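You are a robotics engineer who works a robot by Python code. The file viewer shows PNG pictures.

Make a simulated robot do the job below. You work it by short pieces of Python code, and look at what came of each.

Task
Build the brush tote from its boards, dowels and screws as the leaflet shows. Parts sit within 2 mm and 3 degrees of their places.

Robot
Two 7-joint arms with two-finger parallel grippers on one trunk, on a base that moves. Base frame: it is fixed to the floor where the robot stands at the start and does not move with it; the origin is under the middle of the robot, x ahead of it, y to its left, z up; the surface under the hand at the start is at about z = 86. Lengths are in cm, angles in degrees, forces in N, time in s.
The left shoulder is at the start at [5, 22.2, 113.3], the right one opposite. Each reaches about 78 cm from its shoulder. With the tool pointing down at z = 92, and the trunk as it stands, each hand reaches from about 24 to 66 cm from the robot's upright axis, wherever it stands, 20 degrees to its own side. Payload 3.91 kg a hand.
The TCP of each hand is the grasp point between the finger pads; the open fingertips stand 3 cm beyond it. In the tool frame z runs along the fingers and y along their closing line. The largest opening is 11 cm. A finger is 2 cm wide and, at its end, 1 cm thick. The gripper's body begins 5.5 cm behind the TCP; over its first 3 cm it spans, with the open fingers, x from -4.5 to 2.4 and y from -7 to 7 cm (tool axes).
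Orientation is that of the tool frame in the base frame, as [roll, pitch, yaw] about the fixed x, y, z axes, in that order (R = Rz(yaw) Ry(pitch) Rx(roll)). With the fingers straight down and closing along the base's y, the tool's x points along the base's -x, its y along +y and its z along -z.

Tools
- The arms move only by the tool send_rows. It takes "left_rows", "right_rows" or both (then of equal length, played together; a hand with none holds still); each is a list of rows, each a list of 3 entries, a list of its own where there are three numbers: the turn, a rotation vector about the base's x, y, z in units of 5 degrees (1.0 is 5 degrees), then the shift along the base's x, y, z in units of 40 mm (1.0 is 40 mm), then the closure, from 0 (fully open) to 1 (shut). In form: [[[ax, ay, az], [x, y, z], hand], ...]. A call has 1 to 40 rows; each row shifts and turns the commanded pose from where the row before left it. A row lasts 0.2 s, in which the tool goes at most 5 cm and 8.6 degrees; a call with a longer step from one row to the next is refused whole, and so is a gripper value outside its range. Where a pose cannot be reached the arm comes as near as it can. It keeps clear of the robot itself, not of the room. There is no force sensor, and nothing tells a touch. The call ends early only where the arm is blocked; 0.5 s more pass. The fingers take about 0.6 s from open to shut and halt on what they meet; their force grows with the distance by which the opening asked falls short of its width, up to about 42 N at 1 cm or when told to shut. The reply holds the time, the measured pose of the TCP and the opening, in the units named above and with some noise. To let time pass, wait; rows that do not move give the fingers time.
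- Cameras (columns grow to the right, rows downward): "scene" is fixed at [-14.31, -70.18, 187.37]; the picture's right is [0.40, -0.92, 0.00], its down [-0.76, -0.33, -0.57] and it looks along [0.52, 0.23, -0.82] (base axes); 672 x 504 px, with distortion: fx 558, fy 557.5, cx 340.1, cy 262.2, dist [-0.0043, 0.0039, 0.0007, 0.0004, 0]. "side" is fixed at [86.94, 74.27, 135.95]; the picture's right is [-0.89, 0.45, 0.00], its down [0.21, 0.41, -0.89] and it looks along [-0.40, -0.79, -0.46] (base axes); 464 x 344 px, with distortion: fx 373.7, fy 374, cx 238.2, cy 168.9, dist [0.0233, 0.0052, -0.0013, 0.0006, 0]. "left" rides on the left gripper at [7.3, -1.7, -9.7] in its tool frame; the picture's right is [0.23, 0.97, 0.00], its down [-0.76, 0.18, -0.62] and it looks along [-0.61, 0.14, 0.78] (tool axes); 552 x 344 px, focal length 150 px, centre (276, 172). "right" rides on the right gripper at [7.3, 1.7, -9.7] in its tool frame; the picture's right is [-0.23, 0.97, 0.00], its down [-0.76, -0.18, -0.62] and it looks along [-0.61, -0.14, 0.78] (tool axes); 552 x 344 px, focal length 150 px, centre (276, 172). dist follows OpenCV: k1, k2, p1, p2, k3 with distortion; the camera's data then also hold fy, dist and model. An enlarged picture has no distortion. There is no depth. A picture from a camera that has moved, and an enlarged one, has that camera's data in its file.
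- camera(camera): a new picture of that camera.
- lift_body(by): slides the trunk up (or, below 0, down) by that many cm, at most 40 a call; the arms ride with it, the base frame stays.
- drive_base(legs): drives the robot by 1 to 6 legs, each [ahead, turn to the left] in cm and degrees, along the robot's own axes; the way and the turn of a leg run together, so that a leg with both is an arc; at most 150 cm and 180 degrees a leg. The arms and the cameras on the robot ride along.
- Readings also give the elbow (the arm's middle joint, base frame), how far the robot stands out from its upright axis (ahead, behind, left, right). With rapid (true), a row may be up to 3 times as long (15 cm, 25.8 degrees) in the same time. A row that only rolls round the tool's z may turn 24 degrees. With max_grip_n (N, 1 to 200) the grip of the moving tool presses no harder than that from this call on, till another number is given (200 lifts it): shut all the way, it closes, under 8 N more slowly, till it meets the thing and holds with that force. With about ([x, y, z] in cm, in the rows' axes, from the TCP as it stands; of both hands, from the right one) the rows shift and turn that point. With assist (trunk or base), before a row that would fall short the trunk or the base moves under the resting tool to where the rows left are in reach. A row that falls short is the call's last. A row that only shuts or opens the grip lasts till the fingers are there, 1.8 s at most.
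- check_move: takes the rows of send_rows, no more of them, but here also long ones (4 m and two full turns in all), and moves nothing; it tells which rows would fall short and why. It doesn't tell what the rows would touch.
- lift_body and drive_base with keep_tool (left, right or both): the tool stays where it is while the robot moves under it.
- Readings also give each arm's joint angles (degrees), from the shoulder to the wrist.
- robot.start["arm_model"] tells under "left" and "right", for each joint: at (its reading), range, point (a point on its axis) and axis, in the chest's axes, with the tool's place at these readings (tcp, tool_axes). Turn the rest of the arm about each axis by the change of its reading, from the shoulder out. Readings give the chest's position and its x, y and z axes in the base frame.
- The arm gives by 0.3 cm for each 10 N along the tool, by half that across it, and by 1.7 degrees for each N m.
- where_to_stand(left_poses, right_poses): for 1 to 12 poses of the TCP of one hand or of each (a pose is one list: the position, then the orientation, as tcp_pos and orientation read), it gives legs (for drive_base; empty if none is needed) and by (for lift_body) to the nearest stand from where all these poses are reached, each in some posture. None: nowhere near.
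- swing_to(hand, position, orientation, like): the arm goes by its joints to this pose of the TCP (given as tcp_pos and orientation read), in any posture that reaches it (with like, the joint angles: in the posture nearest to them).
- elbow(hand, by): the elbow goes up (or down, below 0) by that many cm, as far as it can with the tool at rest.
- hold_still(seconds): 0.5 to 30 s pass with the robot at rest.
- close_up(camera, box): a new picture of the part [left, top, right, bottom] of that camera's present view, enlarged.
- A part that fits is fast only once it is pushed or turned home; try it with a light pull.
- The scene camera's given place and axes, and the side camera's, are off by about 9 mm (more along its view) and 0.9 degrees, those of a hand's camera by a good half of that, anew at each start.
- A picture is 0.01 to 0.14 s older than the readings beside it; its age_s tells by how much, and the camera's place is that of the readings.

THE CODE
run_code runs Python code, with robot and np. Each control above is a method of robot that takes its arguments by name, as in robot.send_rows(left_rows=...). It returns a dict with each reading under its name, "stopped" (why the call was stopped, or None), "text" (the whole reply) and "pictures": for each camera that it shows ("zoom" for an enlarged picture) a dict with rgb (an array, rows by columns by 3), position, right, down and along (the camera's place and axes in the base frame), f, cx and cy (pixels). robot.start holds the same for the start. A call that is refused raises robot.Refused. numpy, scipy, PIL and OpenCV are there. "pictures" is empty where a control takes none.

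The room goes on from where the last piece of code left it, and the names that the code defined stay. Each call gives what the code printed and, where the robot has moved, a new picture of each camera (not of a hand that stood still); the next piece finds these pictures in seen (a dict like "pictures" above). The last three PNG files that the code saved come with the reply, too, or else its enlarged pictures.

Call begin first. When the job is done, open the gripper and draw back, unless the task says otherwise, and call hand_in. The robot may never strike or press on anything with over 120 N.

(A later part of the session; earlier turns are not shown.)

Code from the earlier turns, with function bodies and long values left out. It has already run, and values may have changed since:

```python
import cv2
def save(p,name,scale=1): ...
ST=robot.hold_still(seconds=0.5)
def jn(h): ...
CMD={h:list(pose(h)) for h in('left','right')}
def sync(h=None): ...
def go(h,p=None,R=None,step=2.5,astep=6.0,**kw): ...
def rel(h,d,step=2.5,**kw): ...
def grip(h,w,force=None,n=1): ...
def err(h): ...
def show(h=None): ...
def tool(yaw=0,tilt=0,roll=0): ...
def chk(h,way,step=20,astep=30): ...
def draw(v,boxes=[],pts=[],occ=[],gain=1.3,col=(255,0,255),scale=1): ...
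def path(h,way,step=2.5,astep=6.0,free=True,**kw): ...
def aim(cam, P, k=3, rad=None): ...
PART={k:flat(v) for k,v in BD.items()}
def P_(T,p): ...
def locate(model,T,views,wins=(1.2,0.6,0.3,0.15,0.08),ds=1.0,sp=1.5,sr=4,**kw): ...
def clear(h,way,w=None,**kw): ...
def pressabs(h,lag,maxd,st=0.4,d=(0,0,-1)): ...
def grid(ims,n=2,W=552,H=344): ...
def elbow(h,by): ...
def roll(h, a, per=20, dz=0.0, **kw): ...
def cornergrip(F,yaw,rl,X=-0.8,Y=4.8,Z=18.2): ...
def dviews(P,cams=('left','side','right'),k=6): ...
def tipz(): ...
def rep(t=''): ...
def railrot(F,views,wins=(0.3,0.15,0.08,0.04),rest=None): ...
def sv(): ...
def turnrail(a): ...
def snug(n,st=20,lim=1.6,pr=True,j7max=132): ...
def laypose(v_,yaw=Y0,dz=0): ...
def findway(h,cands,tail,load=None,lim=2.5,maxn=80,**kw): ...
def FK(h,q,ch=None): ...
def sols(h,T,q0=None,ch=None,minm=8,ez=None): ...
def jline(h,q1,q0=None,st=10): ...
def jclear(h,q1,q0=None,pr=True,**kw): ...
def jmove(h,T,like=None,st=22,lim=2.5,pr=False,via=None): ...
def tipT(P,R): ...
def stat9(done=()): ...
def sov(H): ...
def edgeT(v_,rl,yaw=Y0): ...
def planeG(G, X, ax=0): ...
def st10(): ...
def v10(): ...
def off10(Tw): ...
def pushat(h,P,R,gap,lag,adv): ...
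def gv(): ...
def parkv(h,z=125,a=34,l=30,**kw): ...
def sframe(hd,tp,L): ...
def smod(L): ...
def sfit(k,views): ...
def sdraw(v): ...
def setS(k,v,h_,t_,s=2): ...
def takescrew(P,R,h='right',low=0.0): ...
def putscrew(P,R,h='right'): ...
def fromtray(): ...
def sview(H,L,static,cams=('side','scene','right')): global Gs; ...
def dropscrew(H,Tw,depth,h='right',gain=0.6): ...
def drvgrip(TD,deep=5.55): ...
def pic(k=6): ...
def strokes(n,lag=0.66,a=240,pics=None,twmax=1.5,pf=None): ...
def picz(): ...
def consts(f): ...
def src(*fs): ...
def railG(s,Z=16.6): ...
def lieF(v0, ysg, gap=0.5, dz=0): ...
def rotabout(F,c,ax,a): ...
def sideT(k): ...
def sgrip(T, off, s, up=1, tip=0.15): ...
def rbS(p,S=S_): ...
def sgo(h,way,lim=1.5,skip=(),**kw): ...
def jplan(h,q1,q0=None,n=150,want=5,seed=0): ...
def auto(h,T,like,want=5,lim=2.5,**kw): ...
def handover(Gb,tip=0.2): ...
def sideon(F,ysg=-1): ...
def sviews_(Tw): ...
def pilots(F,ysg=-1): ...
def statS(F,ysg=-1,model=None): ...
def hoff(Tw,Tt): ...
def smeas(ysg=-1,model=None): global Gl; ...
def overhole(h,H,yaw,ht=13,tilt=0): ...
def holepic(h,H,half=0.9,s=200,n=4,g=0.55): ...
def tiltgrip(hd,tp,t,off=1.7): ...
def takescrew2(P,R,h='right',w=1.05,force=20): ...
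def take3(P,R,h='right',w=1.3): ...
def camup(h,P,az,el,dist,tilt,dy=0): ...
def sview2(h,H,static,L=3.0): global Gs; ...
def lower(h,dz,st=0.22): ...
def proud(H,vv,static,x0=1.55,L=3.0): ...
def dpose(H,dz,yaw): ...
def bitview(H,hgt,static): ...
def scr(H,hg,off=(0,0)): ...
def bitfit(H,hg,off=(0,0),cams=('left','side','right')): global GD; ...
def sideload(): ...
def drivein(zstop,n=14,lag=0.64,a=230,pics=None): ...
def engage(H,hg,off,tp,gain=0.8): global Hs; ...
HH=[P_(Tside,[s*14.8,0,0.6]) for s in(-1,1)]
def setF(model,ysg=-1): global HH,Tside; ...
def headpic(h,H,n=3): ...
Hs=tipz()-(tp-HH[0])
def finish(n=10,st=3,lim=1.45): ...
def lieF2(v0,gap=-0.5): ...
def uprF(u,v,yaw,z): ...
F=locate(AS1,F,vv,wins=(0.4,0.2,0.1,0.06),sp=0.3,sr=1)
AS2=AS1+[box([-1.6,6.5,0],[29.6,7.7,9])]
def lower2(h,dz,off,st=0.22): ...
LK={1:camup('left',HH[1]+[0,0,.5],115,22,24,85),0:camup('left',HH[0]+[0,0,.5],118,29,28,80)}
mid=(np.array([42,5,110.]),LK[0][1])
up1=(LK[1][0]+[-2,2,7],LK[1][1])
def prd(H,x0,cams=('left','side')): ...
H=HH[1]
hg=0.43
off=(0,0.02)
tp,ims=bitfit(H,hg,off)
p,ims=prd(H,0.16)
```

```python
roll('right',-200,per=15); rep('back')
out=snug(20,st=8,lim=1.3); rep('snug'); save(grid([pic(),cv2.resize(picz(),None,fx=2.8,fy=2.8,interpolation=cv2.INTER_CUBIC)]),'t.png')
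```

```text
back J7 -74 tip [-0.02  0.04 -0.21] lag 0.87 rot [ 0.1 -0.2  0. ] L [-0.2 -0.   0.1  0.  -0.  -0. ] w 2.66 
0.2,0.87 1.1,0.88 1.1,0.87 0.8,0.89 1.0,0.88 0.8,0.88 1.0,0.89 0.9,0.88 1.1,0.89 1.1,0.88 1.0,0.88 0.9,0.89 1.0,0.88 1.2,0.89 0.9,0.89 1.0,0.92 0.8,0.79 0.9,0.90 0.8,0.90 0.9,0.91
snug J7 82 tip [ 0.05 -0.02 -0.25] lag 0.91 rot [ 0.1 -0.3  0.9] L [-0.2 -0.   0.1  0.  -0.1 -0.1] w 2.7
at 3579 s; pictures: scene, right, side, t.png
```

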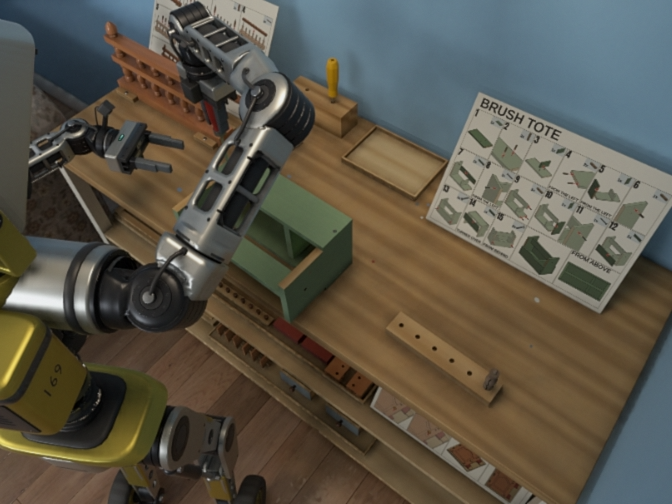

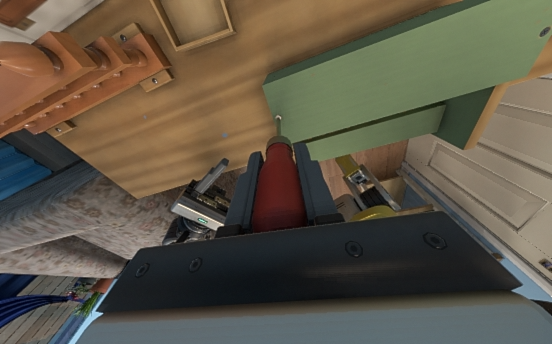

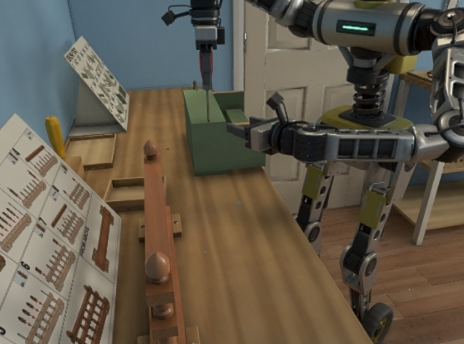

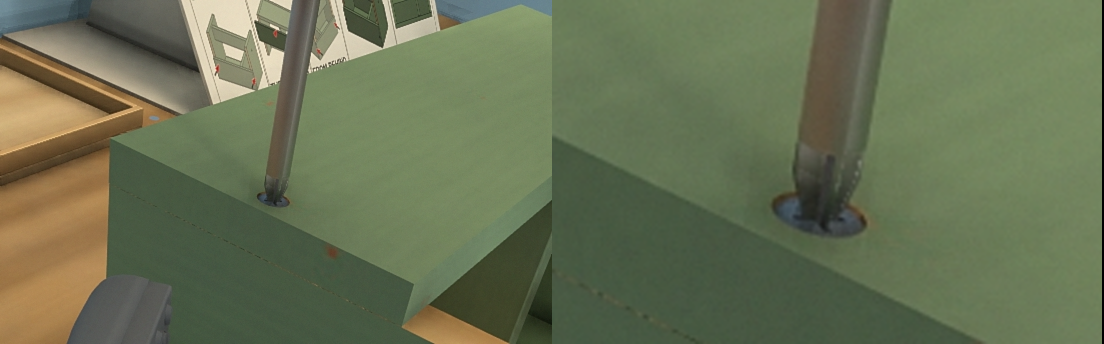

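```python
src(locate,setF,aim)
def toteyaw():
    global F
    c=P_(F,[14,0,10]); vv=[aim('scene',c,3),aim('side',c,3)]
    return vv
vv=toteyaw()
print(F[0],np.degrees(np.arctan2(F[1][1,0],F[1][0,0])))
save(grid([draw(v,PART['base'],gain=1.3) for v in vv]),'t.png')
```

```text
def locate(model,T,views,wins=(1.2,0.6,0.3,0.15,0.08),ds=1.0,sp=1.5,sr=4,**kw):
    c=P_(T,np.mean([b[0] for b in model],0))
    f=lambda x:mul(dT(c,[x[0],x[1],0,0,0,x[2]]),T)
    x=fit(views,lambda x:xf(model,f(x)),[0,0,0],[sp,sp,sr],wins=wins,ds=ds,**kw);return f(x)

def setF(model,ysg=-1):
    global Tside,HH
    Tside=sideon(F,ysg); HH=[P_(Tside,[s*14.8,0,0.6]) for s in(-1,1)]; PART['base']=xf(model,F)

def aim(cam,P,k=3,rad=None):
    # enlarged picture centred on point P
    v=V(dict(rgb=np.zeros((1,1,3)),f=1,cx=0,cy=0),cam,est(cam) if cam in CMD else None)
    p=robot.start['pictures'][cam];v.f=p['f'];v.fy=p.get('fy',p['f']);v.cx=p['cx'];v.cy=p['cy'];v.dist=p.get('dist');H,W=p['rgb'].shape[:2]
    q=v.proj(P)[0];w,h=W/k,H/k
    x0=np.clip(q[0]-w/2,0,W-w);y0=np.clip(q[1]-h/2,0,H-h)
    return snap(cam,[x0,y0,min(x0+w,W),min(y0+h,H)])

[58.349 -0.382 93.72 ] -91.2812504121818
at 3579 s; pictures: t.png
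```

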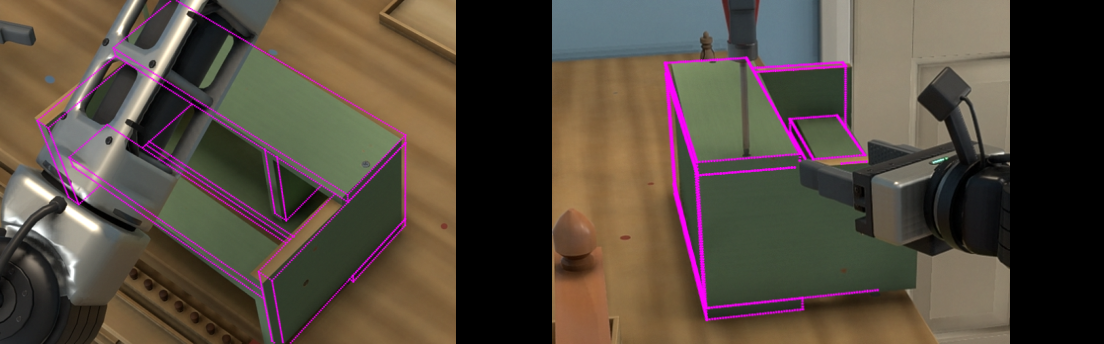

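```python
def yawnow(wins=(1.2,0.6,0.3,0.15,0.08)):
    global F
    c=P_(F,[22,0,8]); vv=[aim('scene',c,4),aim('side',P_(F,[14,0,10]),3)]
    F=locate(AS2,F,vv,wins=wins); setF(AS2,1)
    return np.degrees(np.arctan2(F[1][1,0],F[1][0,0])),vv
y,vv=yawnow(); print(y)
pics=[picz()]
for k in range(5):
    roll('right',3,per=3); y2,vv=yawnow((0.8,0.4,0.2,0.1)); e=err('right')
    print('J7 %.0f tw %.1f lag %.2f yaw %.2f w %s'%(jn('right')[6],e[1][2],e[0][2],y2,ST['right_grip_width']),ST['stopped']); pics.append(picz())
    if abs(y2-y)>3.5 or e[1][2]>1.45 or ST['stopped']: break
save(grid([draw(v,PART['base'],gain=1.3) for v in vv]),'t.png'); save(np.hstack(pics),'u.png',1.5)
```

```text
fit [-0.288  0.156 -1.393] n 430 med 0.025 sd [0.01 0.01 0.04]
-92.67391609154275
 fit [-0.204  0.055 -0.737] n 456 med 0.024 sd [0.01 0.01 0.03]
J7 85 tw 0.8 lag 0.91 yaw -93.41 w 2.7 None
 fit [-0.145  0.042 -0.593] n 455 med 0.028 sd [0.01 0.01 0.03]
J7 87 tw 0.9 lag 0.91 yaw -94.00 w 2.7 None
 fit [-0.203  0.055 -0.843] n 471 med 0.022 sd [0.01 0.01 0.03]
J7 90 tw 0.7 lag 0.90 yaw -94.85 w 2.74 None
 fit [-0.106  0.027 -0.384] n 487 med 0.015 sd [0.   0.01 0.02]
J7 93 tw 1.2 lag 0.94 yaw -95.23 w 2.74 None
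 fit [-0.204  0.073 -0.868] n 509 med 0.019 sd [0.   0.01 0.02]
J7 96 tw 0.7 lag 0.94 yaw -96.10 w 2.74 None
at 3582 s; pictures: scene, right, side, t.png, u.png
```

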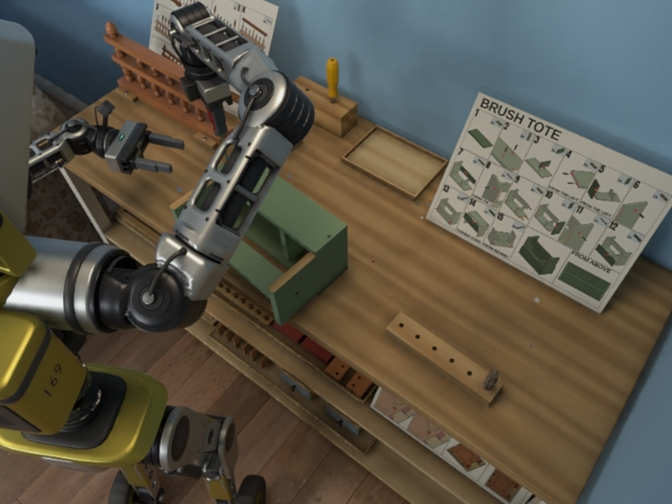

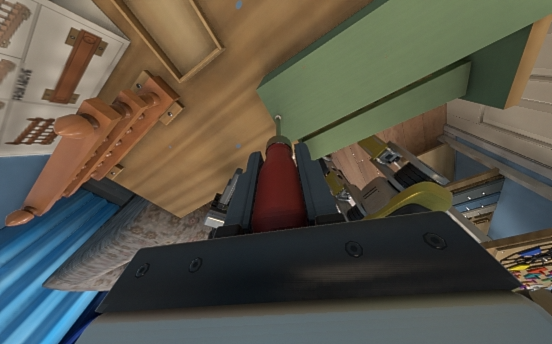

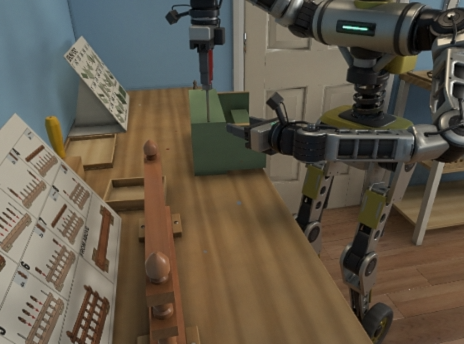

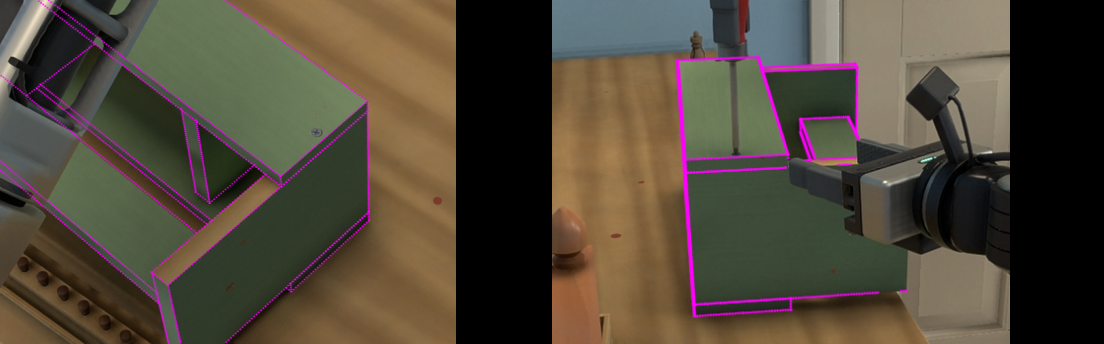

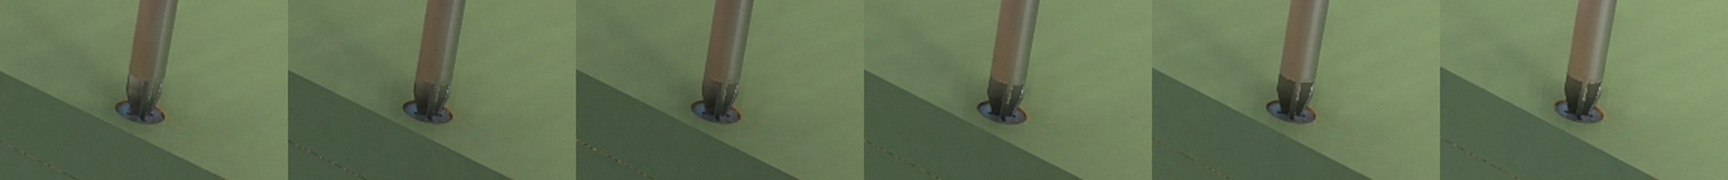

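```python
roll('right',-3,per=3); rel('right',[0,0,0.5],step=0.25,free=False,tol=3,check=False); rep('eased')
y,vv=yawnow((0.8,0.4,0.2,0.1)); print(y)
nX=F[1][:,0]
Pc=P_(F,[-1.6,4,16.5]); print(Pc,nX)
def stoppose(gap,yaw=-76,tilt=82):
    R=tool(yaw,tilt,180)
    cs=np.array([[sx*1.0,sy*1.0,3.0] for sx in(-1,1) for sy in(-1,1)])@R.T
    lead=(cs@nX).max()-(R[:,2]*3)@nX
    return Pc-R[:,2]*3-nX*(gap+lead),R
way=[stoppose(7),stoppose(2)]
print(chk('left',way),clear('left',[CMD['left']]+way))
```

```text
eased J7 94 tip [ 0.03 -0.   -0.3 ] lag 0.36 rot [ 0.2 -0.1 -0.2] L [ 0.1 -0.1  0.2 -0.1 -0.  -0. ] w 2.75 
 fit [-0.083  0.038 -0.28 ] n 406 med 0.023 sd [0.01 0.01 0.03]
-96.3782062500646
[42.156  2.756 97.72 ] [-0.111 -0.994  0.   ]
near left {'base': 1.0}
every row is in reach 0.9735591548744096
at 3583 s; pictures: scene, side, t.png
```

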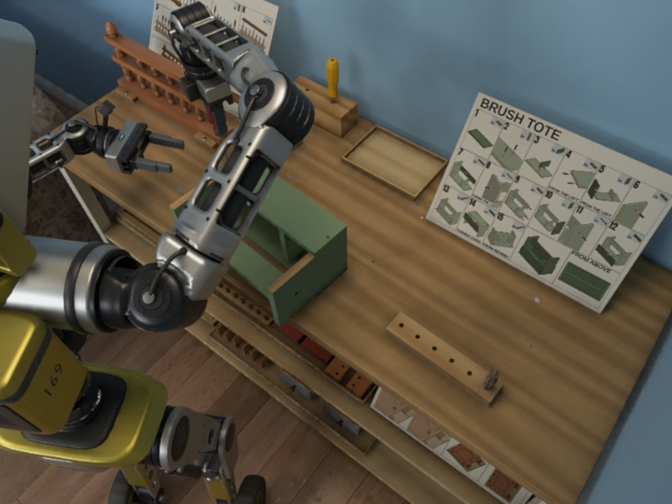

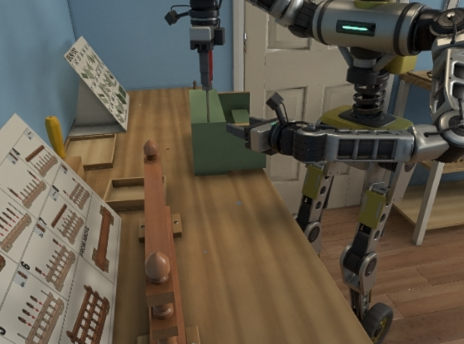

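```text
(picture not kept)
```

```python
grip('left',0.1,n=3)
path('left',[stoppose(7),stoppose(2.5)]); go('left',*stoppose(1.0),step=0.6); show('left'); rep()
v=aim('left',Pc+[5,0,2],1.6); save(grid([draw(v,PART['base'],gain=1.4),draw(aim('scene',Pc,6),PART['base'],gain=1.4),pic()]),'t.png')
```

```text
left [41.49  7.08 97.9 ] err [-0.08 -0.02 -0.17] [-0.1 -0.1  0.1] w 0.0 q [ 46  27 -62  80 -46  60 -89]
 J7 94 tip [ 0.03 -0.   -0.29] lag 0.37 rot [ 0.3 -0.1 -0.3] L [-0.1 -0.  -0.2 -0.1 -0.1  0.1] w 2.74
at 3590 s; pictures: scene, left, side, t.png
```

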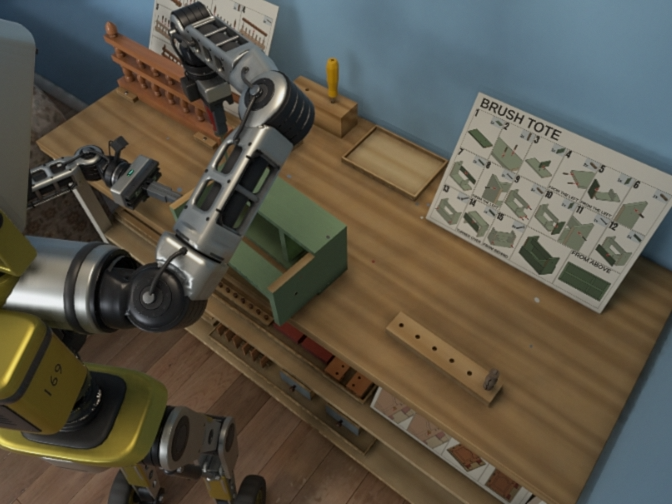

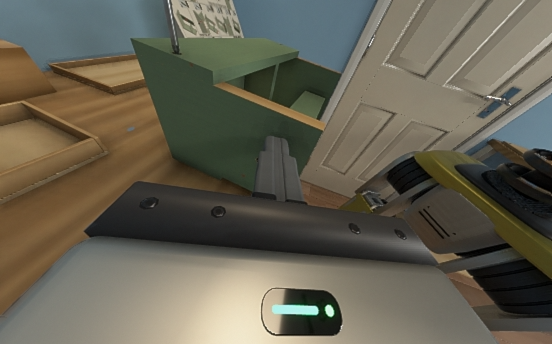

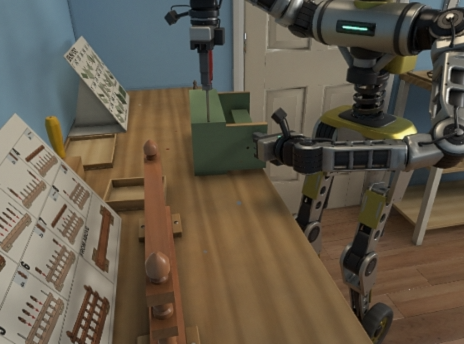

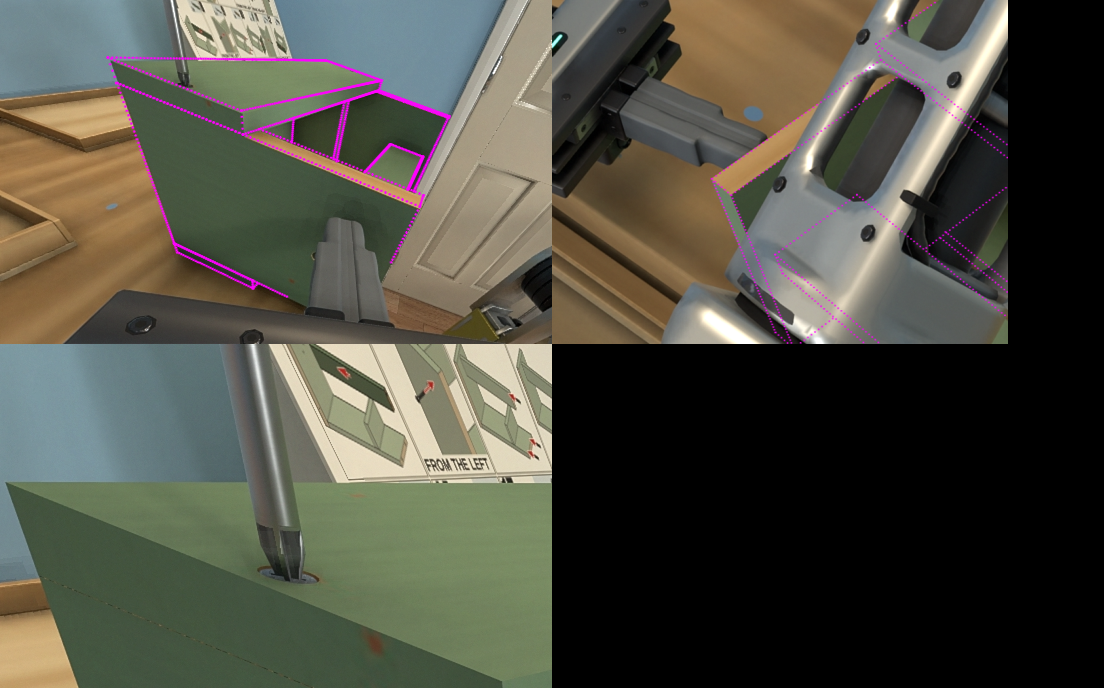

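```python
pressabs('right',0.85,0.7,st=0.2)
go('left',*stoppose(0.2),step=0.4,free=False); go('left',*stoppose(-0.1),step=0.2,free=False); rep('touch')
y0,vv=yawnow((0.8,0.4,0.2,0.1))
pz=lambda: draw(aim('left',Hs+[0,0,0.2],6),gain=1.6)[130:260,200:370]
pics=[pic()[150:280,200:370]]
for k in range(6):
    roll('right',3,per=3); e=err('right'); y2,vv=yawnow((0.8,0.4,0.2,0.1))
    print('J7 %.0f tw %.1f lag %.2f yaw %.2f w %s'%(jn('right')[6],e[1][2],e[0][2],y2,ST['right_grip_width']),np.r_[err('left')].round(2),ST['stopped']); pics.append(pic()[150:280,200:370])
    if e[1][2]>1.45 or ST['stopped'] or abs(y2-y0)>3: break
save(np.hstack(pics),'u.png',1.5)
```

```text
(adv,lag) -0.00,0.57 -0.00,0.77 -0.00,0.95
touch J7 94 tip [-0.   -0.   -0.29] lag 0.95 rot [ 0.2 -0.2 -0.3] L [-0.   0.1  0.1 -0.1 -0.2  0.1] w 2.74 
 fit [-0.009 -0.004  0.004] n 407 med 0.022 sd [0.01 0.01 0.03]
 fit [-0.021  0.003 -0.072] n 382 med 0.022 sd [0.01 0.01 0.03]
J7 96 tw 0.8 lag 0.96 yaw -96.45 w 2.75 [-0.05  0.13  0.07 -0.07 -0.14 -0.01] None
 fit [-0.048  0.013 -0.181] n 370 med 0.022 sd [0.01 0.01 0.03]
J7 99 tw 0.9 lag 1.01 yaw -96.63 w 2.76 [-0.06  0.16  0.05 -0.07 -0.13 -0.01] None
 fit [-0.023  0.004 -0.089] n 369 med 0.021 sd [0.01 0.01 0.03]
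J7 102 tw 0.9 lag 0.98 yaw -96.72 w 2.84 [-0.06  0.16  0.05 -0.07 -0.13 -0.01] None
 fit [-0.003  0.001 -0.013] n 358 med 0.021 sd [0.01 0.01 0.03]
J7 105 tw 0.9 lag 0.94 yaw -96.73 w 2.92 [-0.06  0.16  0.05 -0.07 -0.13 -0.11] None
 fit [-0.005 -0.001 -0.009] n 373 med 0.02 sd [0.01 0.01 0.03]
J7 108 tw 1.2 lag 0.96 yaw -96.74 w 2.94 [-0.06  0.16  0.05  0.03 -0.12 -0.01] None
 fit [-0.004 -0.001 -0.023] n 363 med 0.021 sd [0.01 0.01 0.03]
J7 111 tw 0.7 lag 0.94 yaw -96.76 w 2.99 [-0.06  0.16  0.05  0.03 -0.11 -0.11] None
at 3597 s; pictures: scene, right, left, side, t.png, u.png
```

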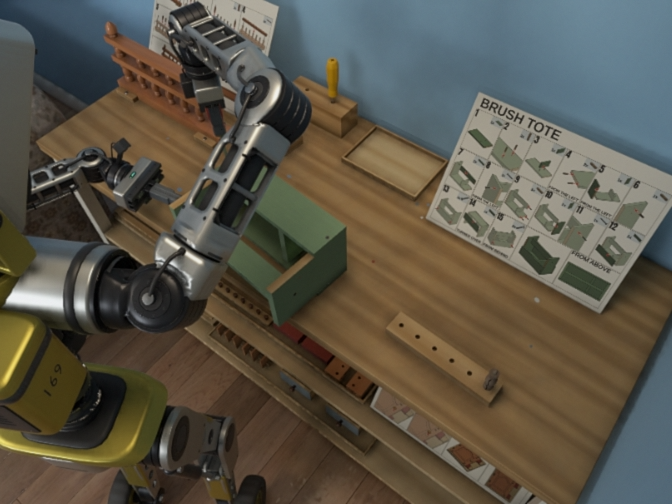

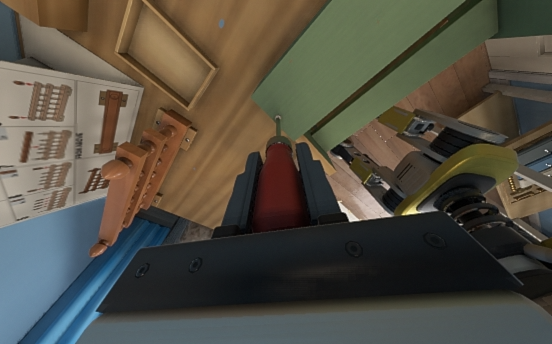

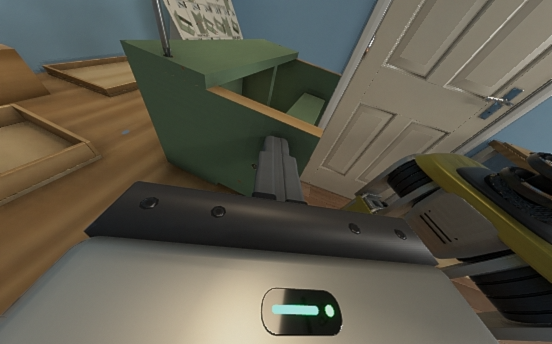

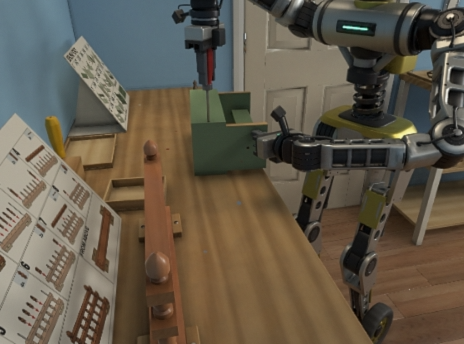

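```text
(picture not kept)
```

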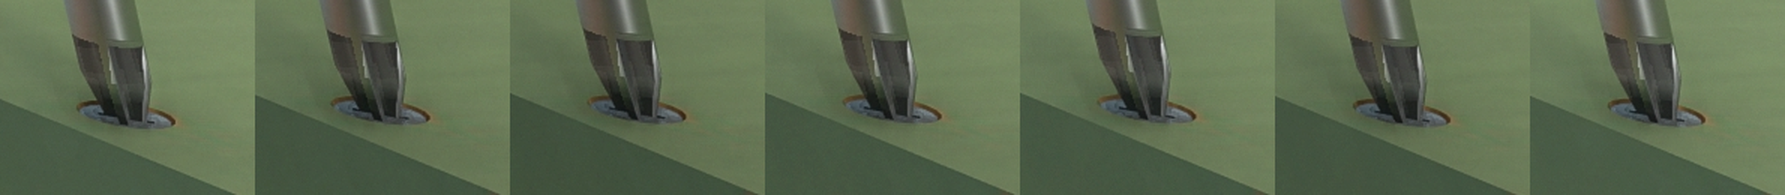

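```python
roll('right',-12,per=6); rep()
rel('right',[0,0,0.9],step=0.3,free=False,tol=3,check=False); rel('right',[0,0,2.6],step=0.5,free=False); show('right'); sync('right')
go('left',*stoppose(2),step=0.6,free=False); path('left',[stoppose(7),LK[1]]); show('left')
y,vv=yawnow((0.8,0.4,0.2,0.1)); H=HH[1]
save(grid([pic(),headpic('left',H),headpic('right',H)]),'t.png')
```

```text
J7 100 tip [ 0.01 -0.   -0.3 ] lag 0.94 rot [ 0.3 -0.1 -0.3] L [-0.1  0.2  0.1 -0.1 -0.1  0.1] w 2.98 
right [ 53.91   0.51 117.31] err [-0.04 -0.06  0.11] [0.  0.3 0. ] w 2.97 q [ 125   26 -118   78  -57   87   98]
left [ 46.83  11.88 103.19] err [ 0.05  0.02 -0.1 ] [ 0.2  0.2 -0.2] w 0.0 q [ 50  27 -57  76 -44  55 -84]
 fit [ 0.005 -0.005  0.02 ] n 345 med 0.021 sd [0.01 0.01 0.03]
at 3604 s; pictures: scene, right, left, side, t.png
```

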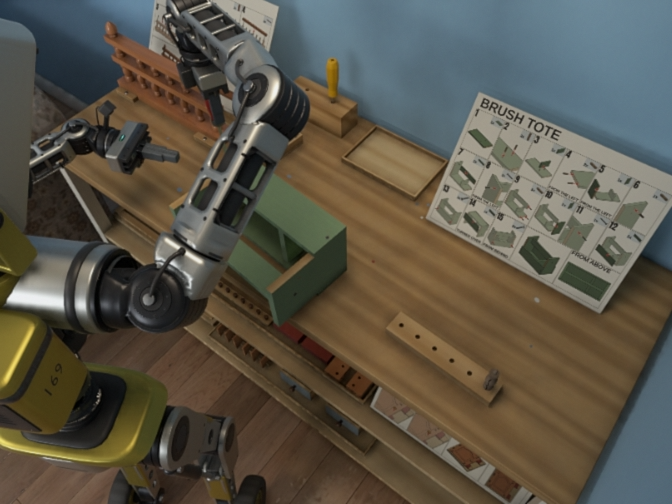

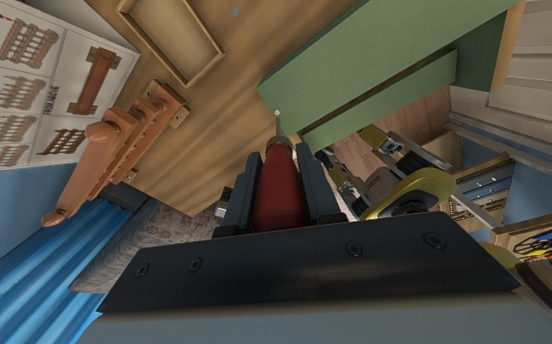

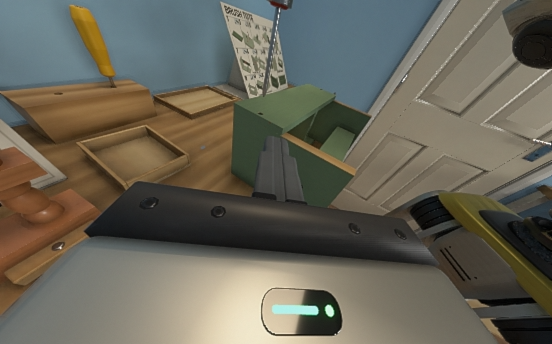

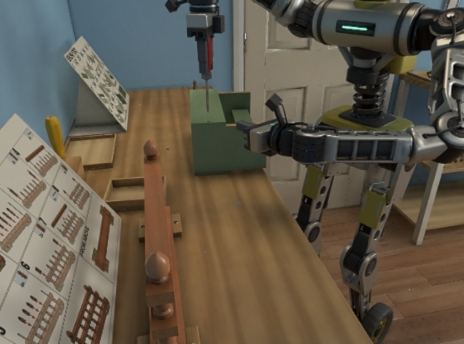

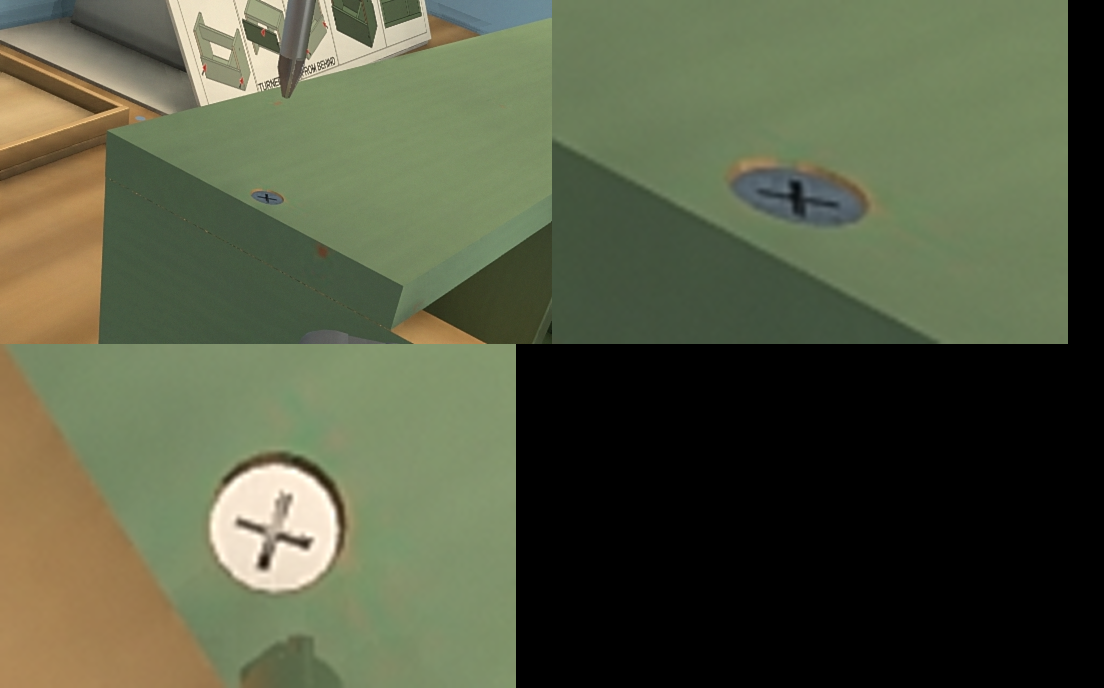

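```python
roll('right',-56,per=14); show('right')
H=HH[0]; hg=0.0; off=(0,0); print(HH)
go('right',*dpose(HH[1],6,28))
sgo('right',[dpose(H,6,28)],lim=2)
grip('left',6,n=2)
LK[0]=camup('left',HH[0]+[0,0,.5],118,29,28,80)
sgo('left',[up1,mid,LK[0]],lim=2)
sgo('right',[dpose(H,1.2,28)],lim=0.6)
elbow('right',6)
tp,ims=bitfit(H,0.02,off); save(grid(ims+[headpic('left',H)]),'t.png')
```

```text
right [ 53.92   0.5  117.3 ] err [ 0.01 -0.01 -0.01] [ 0.1  0.  -0.1] w 2.97 q [ 120   28 -109   78  -64   91   45]
[array([ 50.506, -28.785, 101.42 ]), array([ 53.98,   0.61, 101.42])]
right [ 50.69 -28.65 121.01] err [ 0.15  0.11 -0.01] [ 0.2 -0.1  0.2] w 2.97 q [ 139   79 -109  108  -71  115   31]
left [ 41.38 -15.1  107.1 ] err [-0.05  0.12 -0.04] [-0.   0.2  0.2] w 6.03 q [  95    2 -116  104  -56  -20  -32]
near right {'base': 1.2}
right [ 50.66 -28.79 116.24] err [ 0.13 -0.    0.02] [ 0.3 -0.  -0.2] w 2.97 q [ 134   83 -111  113  -76  109   32]
elbow [ 34.2 -51.4 127.7] [ 165.   79. -145.  113.  -72.  103.   30.] (np.float64(21.8), 'base')
 joint n 643 med 0.011 hand [ 0.09  0.09 -0.03 -0.1   0.11  0.19] grasp [ 0.   -0.    0.   -0.04  0.   -0.  ]
 tip-head [0.24 0.15 1.24] lean [-0.1  0.2]
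at 3617 s; pictures: scene, right, left, side, t.png
```

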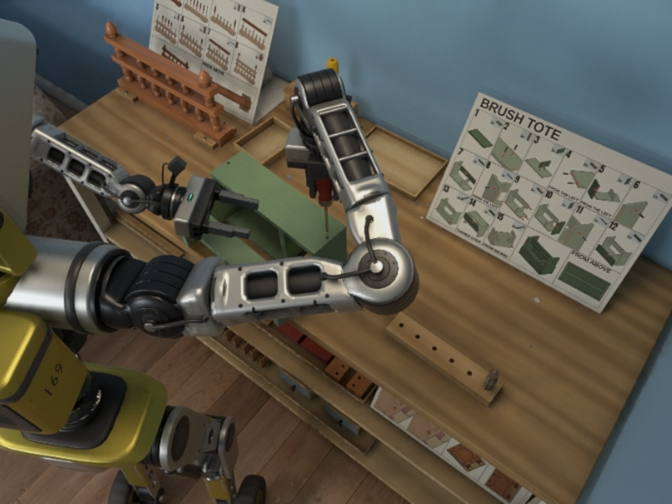

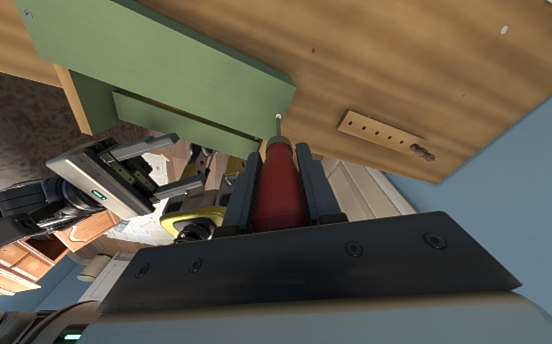

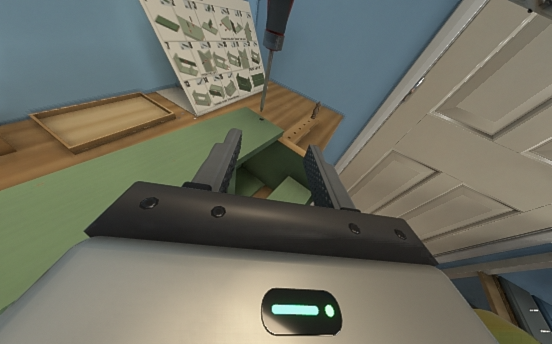

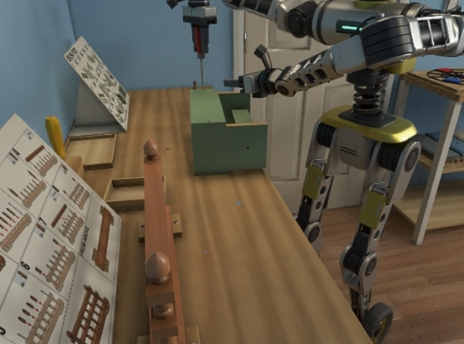

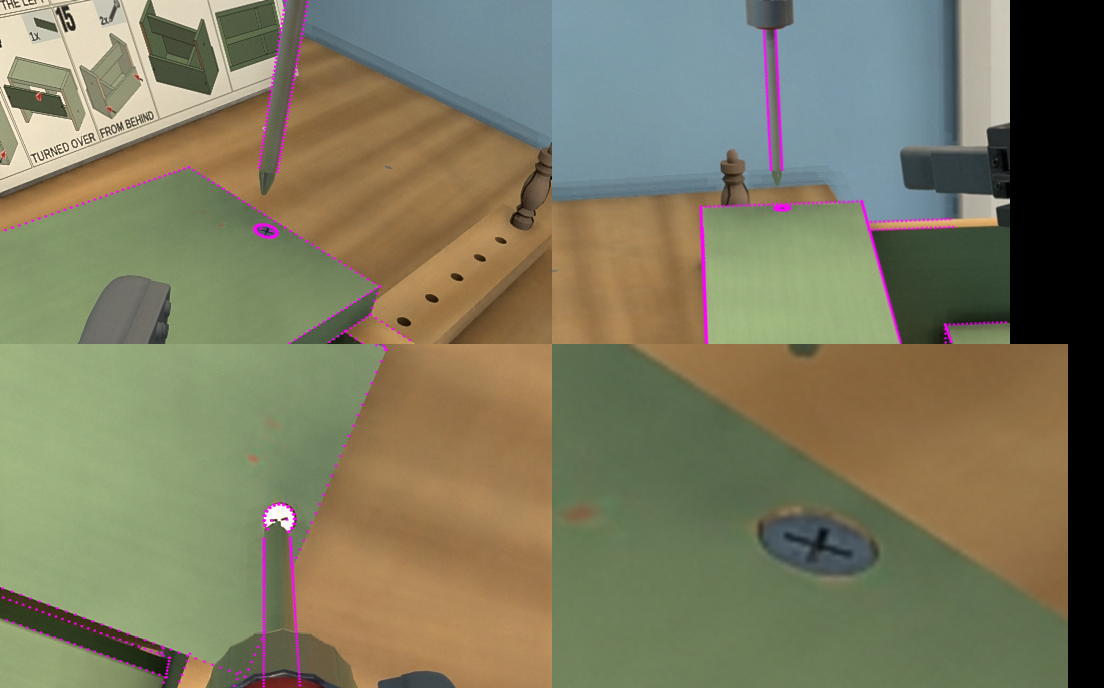

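```python
hg=0.0
d=H+[0,0,hg+0.25]-tp; rel('right',[0.8*d[0],0.8*d[1],d[2]],step=0.35,free=False)
tp,ims=bitfit(H,0.02,off); Hs=tipz()-(tp-H); d=H+[0,0,hg]-tp
rel('right',[0.8*d[0],0.8*d[1],d[2]+0.05],step=0.25,free=False); rep()
pressabs('right',0.35,1.0,st=0.15); rep('pressed')
pics=[picz()]
for k in range(3):
    roll('right',8,per=8); rep(); pics.append(picz())
save(np.hstack(pics),'u.png',2); save(grid(ims),'t.png')
```

```text
joint n 644 med 0.009 hand [ 0.06 -0.    0.01 -0.13  0.18  0.22] grasp [ 0.   -0.01 -0.   -0.09 -0.03  0.  ]
 tip-head [-0.07  0.04  0.22] lean [-0.2  0.1]
 J7 30 tip [ 0.04 -0.08  0.13] lag 0.01 rot [ 0.  -0.1 -0.1] L [-0.1 -0.   0.1  0.1  0.   0.2] w 2.97 
 (adv,lag) 0.27,-0.11 0.20,0.11 0.21,0.25 0.21,0.40
pressed J7 31 tip [-0.01 -0.14 -0.08] lag 0.40 rot [-0.1 -0.4 -0.1] L [-0.1 -0.   0.1  0.  -0.  -0. ] w 2.97 
 J7 39 tip [-0.04 -0.13 -0.08] lag 0.40 rot [-0.2 -0.3  0.2] L [-0.1 -0.1  0.1  0.  -0.  -0.1] w 2.97 
 J7 47 tip [-0.06 -0.15 -0.08] lag 0.40 rot [-0.3 -0.2  0.1] L [-0.  -0.1  0.1  0.  -0.  -0.1] w 2.97 
 J7 55 tip [-0.04 -0.11 -0.08] lag 0.40 rot [ 0.  -0.3 -0. ] L [-0.  -0.1  0.1  0.  -0.  -0. ] w 2.97
at 3622 s; pictures: scene, right, side, u.png, t.png
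```

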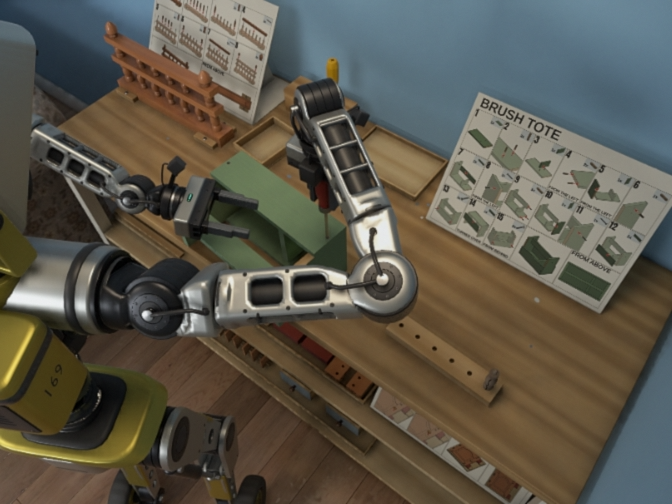

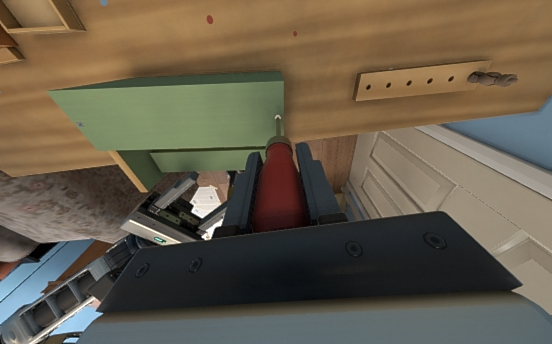

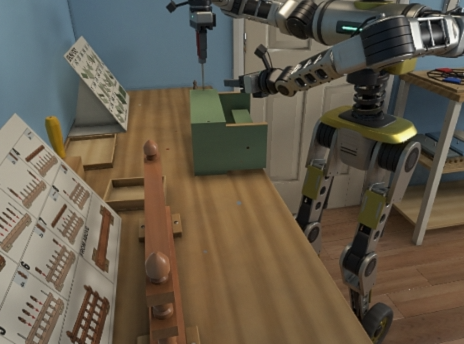

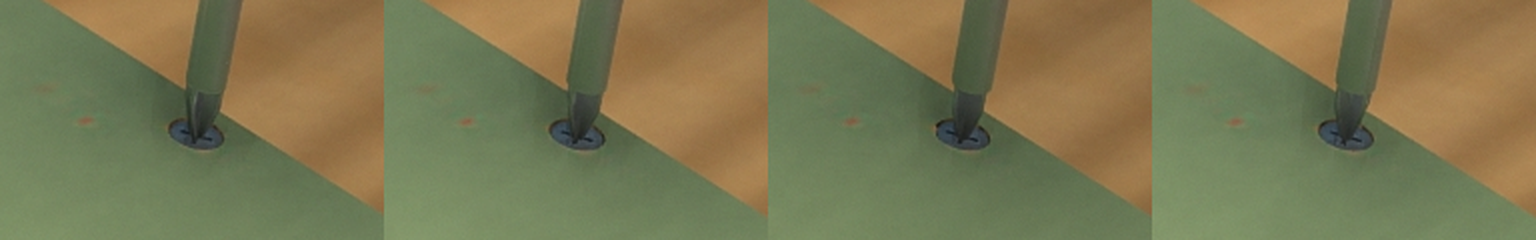

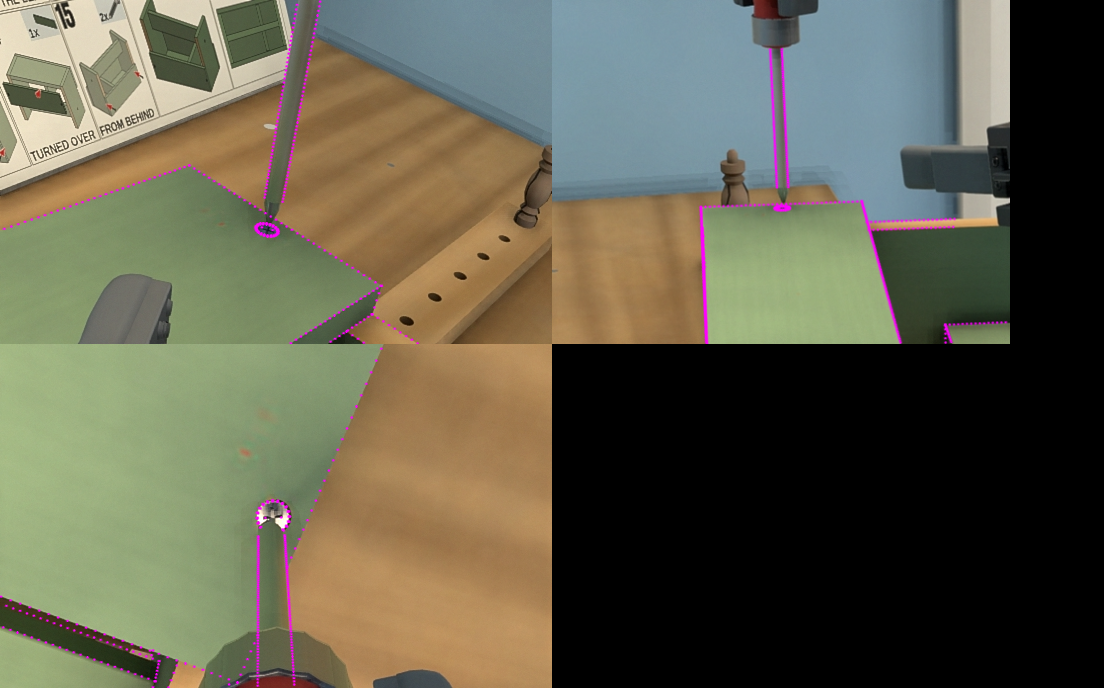

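```python
pics=[]
for k in range(9):
    roll('right',7,per=7); rep(); pics.append(picz())
    if (tipz()-Hs)[2]<-0.18: break
save(np.hstack(pics[-4:]),'u.png',2)
```

```text
J7 62 tip [-0.06 -0.13 -0.08] lag 0.40 rot [-0.1 -0.3  0.2] L [-0.  -0.1  0.2  0.  -0.  -0.1] w 2.97 
 J7 69 tip [-0.03 -0.12 -0.08] lag 0.40 rot [-0.  -0.2  0.2] L [-0.  -0.1  0.2  0.  -0.  -0. ] w 2.97 
 J7 76 tip [-0.04 -0.11 -0.08] lag 0.40 rot [-0.1 -0.2  0.3] L [-0.  -0.1  0.2  0.  -0.  -0.1] w 2.97 
 J7 83 tip [-0.02 -0.11 -0.08] lag 0.40 rot [-0.1 -0.4 -0.2] L [-0.  -0.1  0.2  0.  -0.  -0. ] w 2.97 
 J7 90 tip [-0.07 -0.16 -0.43] lag 0.05 rot [ 0.3 -0.3 -0.1] L [-0.  -0.1  0.1  0.1  0.  -0. ] w 2.97
at 3625 s; pictures: scene, right, side, t.png, u.png
```

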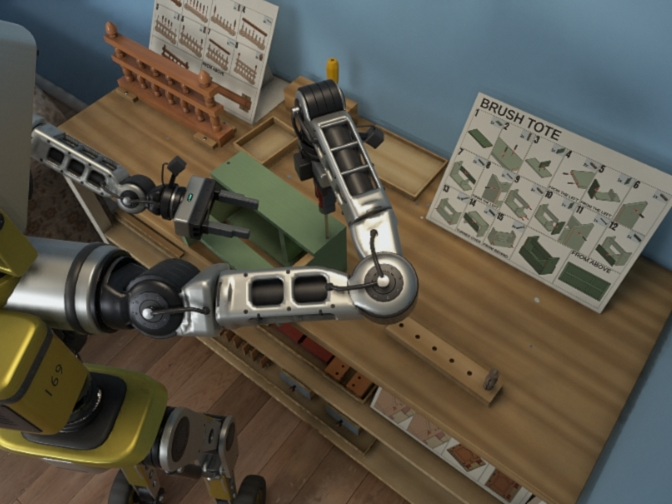

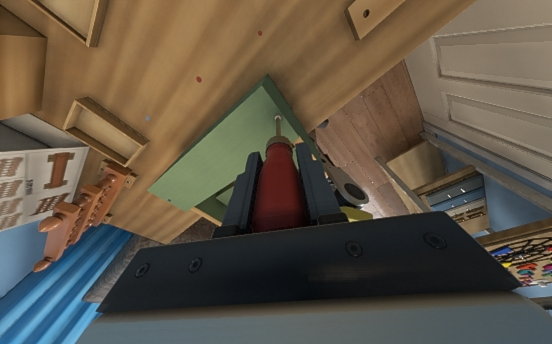

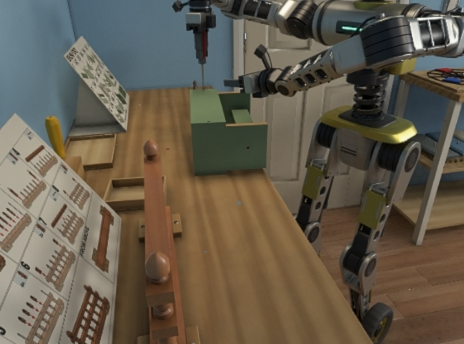

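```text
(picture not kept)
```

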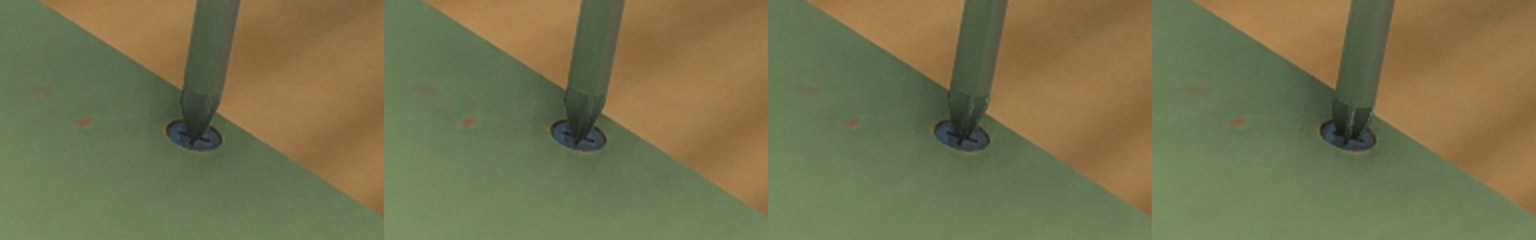

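```python
pressabs('right',0.85,1.1,st=0.2); roll('right',-100,per=15); rep('back')
def tight(n,st=4,ylim=1.5):
    y0,_=yawq(); pics=[picz()]
    for k in range(n):
        roll('right',st,per=st); e=err('right'); y2,vv=yawq()
        print('J7 %.0f tw %.1f lag %.2f z %.2f yaw %.2f w %s'%(jn('right')[6],e[1][2],e[0][2],(tipz()-Hs)[2],y2,ST['right_grip_width']),ST['stopped'] or ''); pics.append(picz())
        if e[1][2]>1.9 or ST['stopped'] or abs(y2-y0)>ylim: break
    return pics
import io,contextlib
def yawq():
    global F
    with contextlib.redirect_stdout(io.StringIO()):
        vv=[aim('scene',P_(F,[8,0,8]),4),aim('side',P_(F,[14,0,10]),3)]
        F=locate(AS2,F,vv,wins=(0.8,0.4,0.2,0.1)); setF(AS2,1)
    return np.degrees(np.arctan2(F[1][1,0],F[1][0,0])),vv
pics=tight(14)
save(np.vstack([np.hstack((pics+[pics[0]*0]*16)[k:k+5]) for k in (0,5,10)]),'u.png',1.6)
```

```text
(adv,lag) 0.01,0.24 -0.14,0.59 -0.14,0.79 -0.14,0.95
back J7 -9 tip [-0.02 -0.12 -0.27] lag 0.97 rot [ 0.  -0.6 -0.3] L [-0.2 -0.   0.2  0.  -0.1 -0. ] w 2.97 
J7 -6 tw 0.1 lag 0.97 z -0.27 yaw -96.68 w 2.97 
J7 -3 tw 1.4 lag 0.99 z -0.25 yaw -96.68 w 2.97 
J7 1 tw 1.3 lag 0.99 z -0.25 yaw -96.69 w 2.97 
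J7 5 tw 1.5 lag 0.99 z -0.25 yaw -96.71 w 2.97 
J7 10 tw 1.2 lag 0.92 z -0.32 yaw -96.73 w 2.98 
J7 13 tw 1.5 lag 1.01 z -0.23 yaw -96.76 w 2.98 
J7 17 tw 1.3 lag 1.01 z -0.23 yaw -96.95 w 3.02 
J7 21 tw 1.0 lag 1.02 z -0.22 yaw -97.05 w 3.04 
J7 26 tw 1.0 lag 1.01 z -0.23 yaw -97.10 w 3.08 
J7 29 tw 1.2 lag 1.01 z -0.23 yaw -97.11 w 3.07 
J7 33 tw 1.1 lag 1.01 z -0.23 yaw -97.13 w 3.06 
J7 37 tw 1.2 lag 1.01 z -0.23 yaw -97.14 w 3.07 
J7 41 tw 1.2 lag 1.01 z -0.23 yaw -97.14 w 3.02 
J7 46 tw 0.7 lag 1.01 z -0.23 yaw -97.14 w 2.99
at 3637 s; pictures: scene, right, side, t.png, u.png
```

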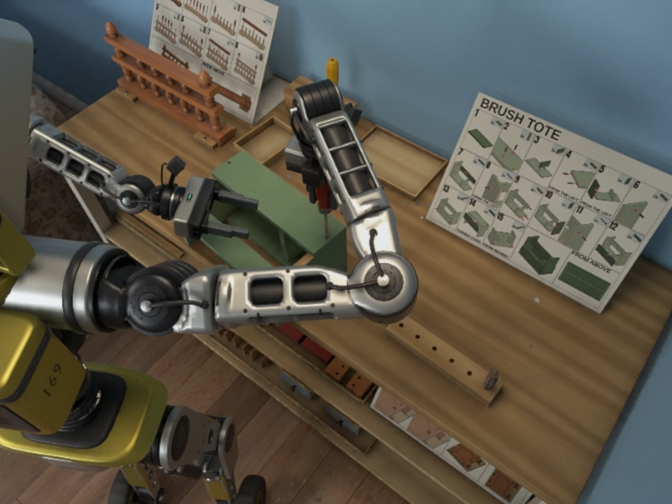

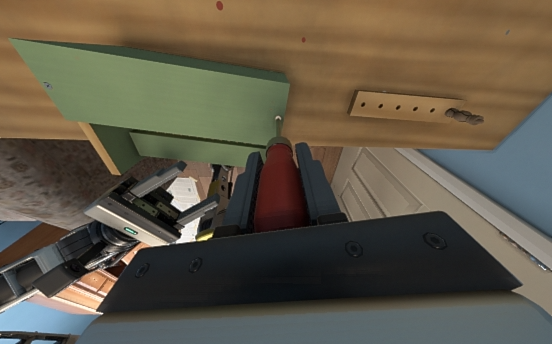

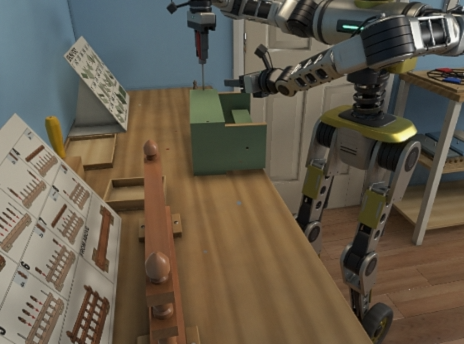

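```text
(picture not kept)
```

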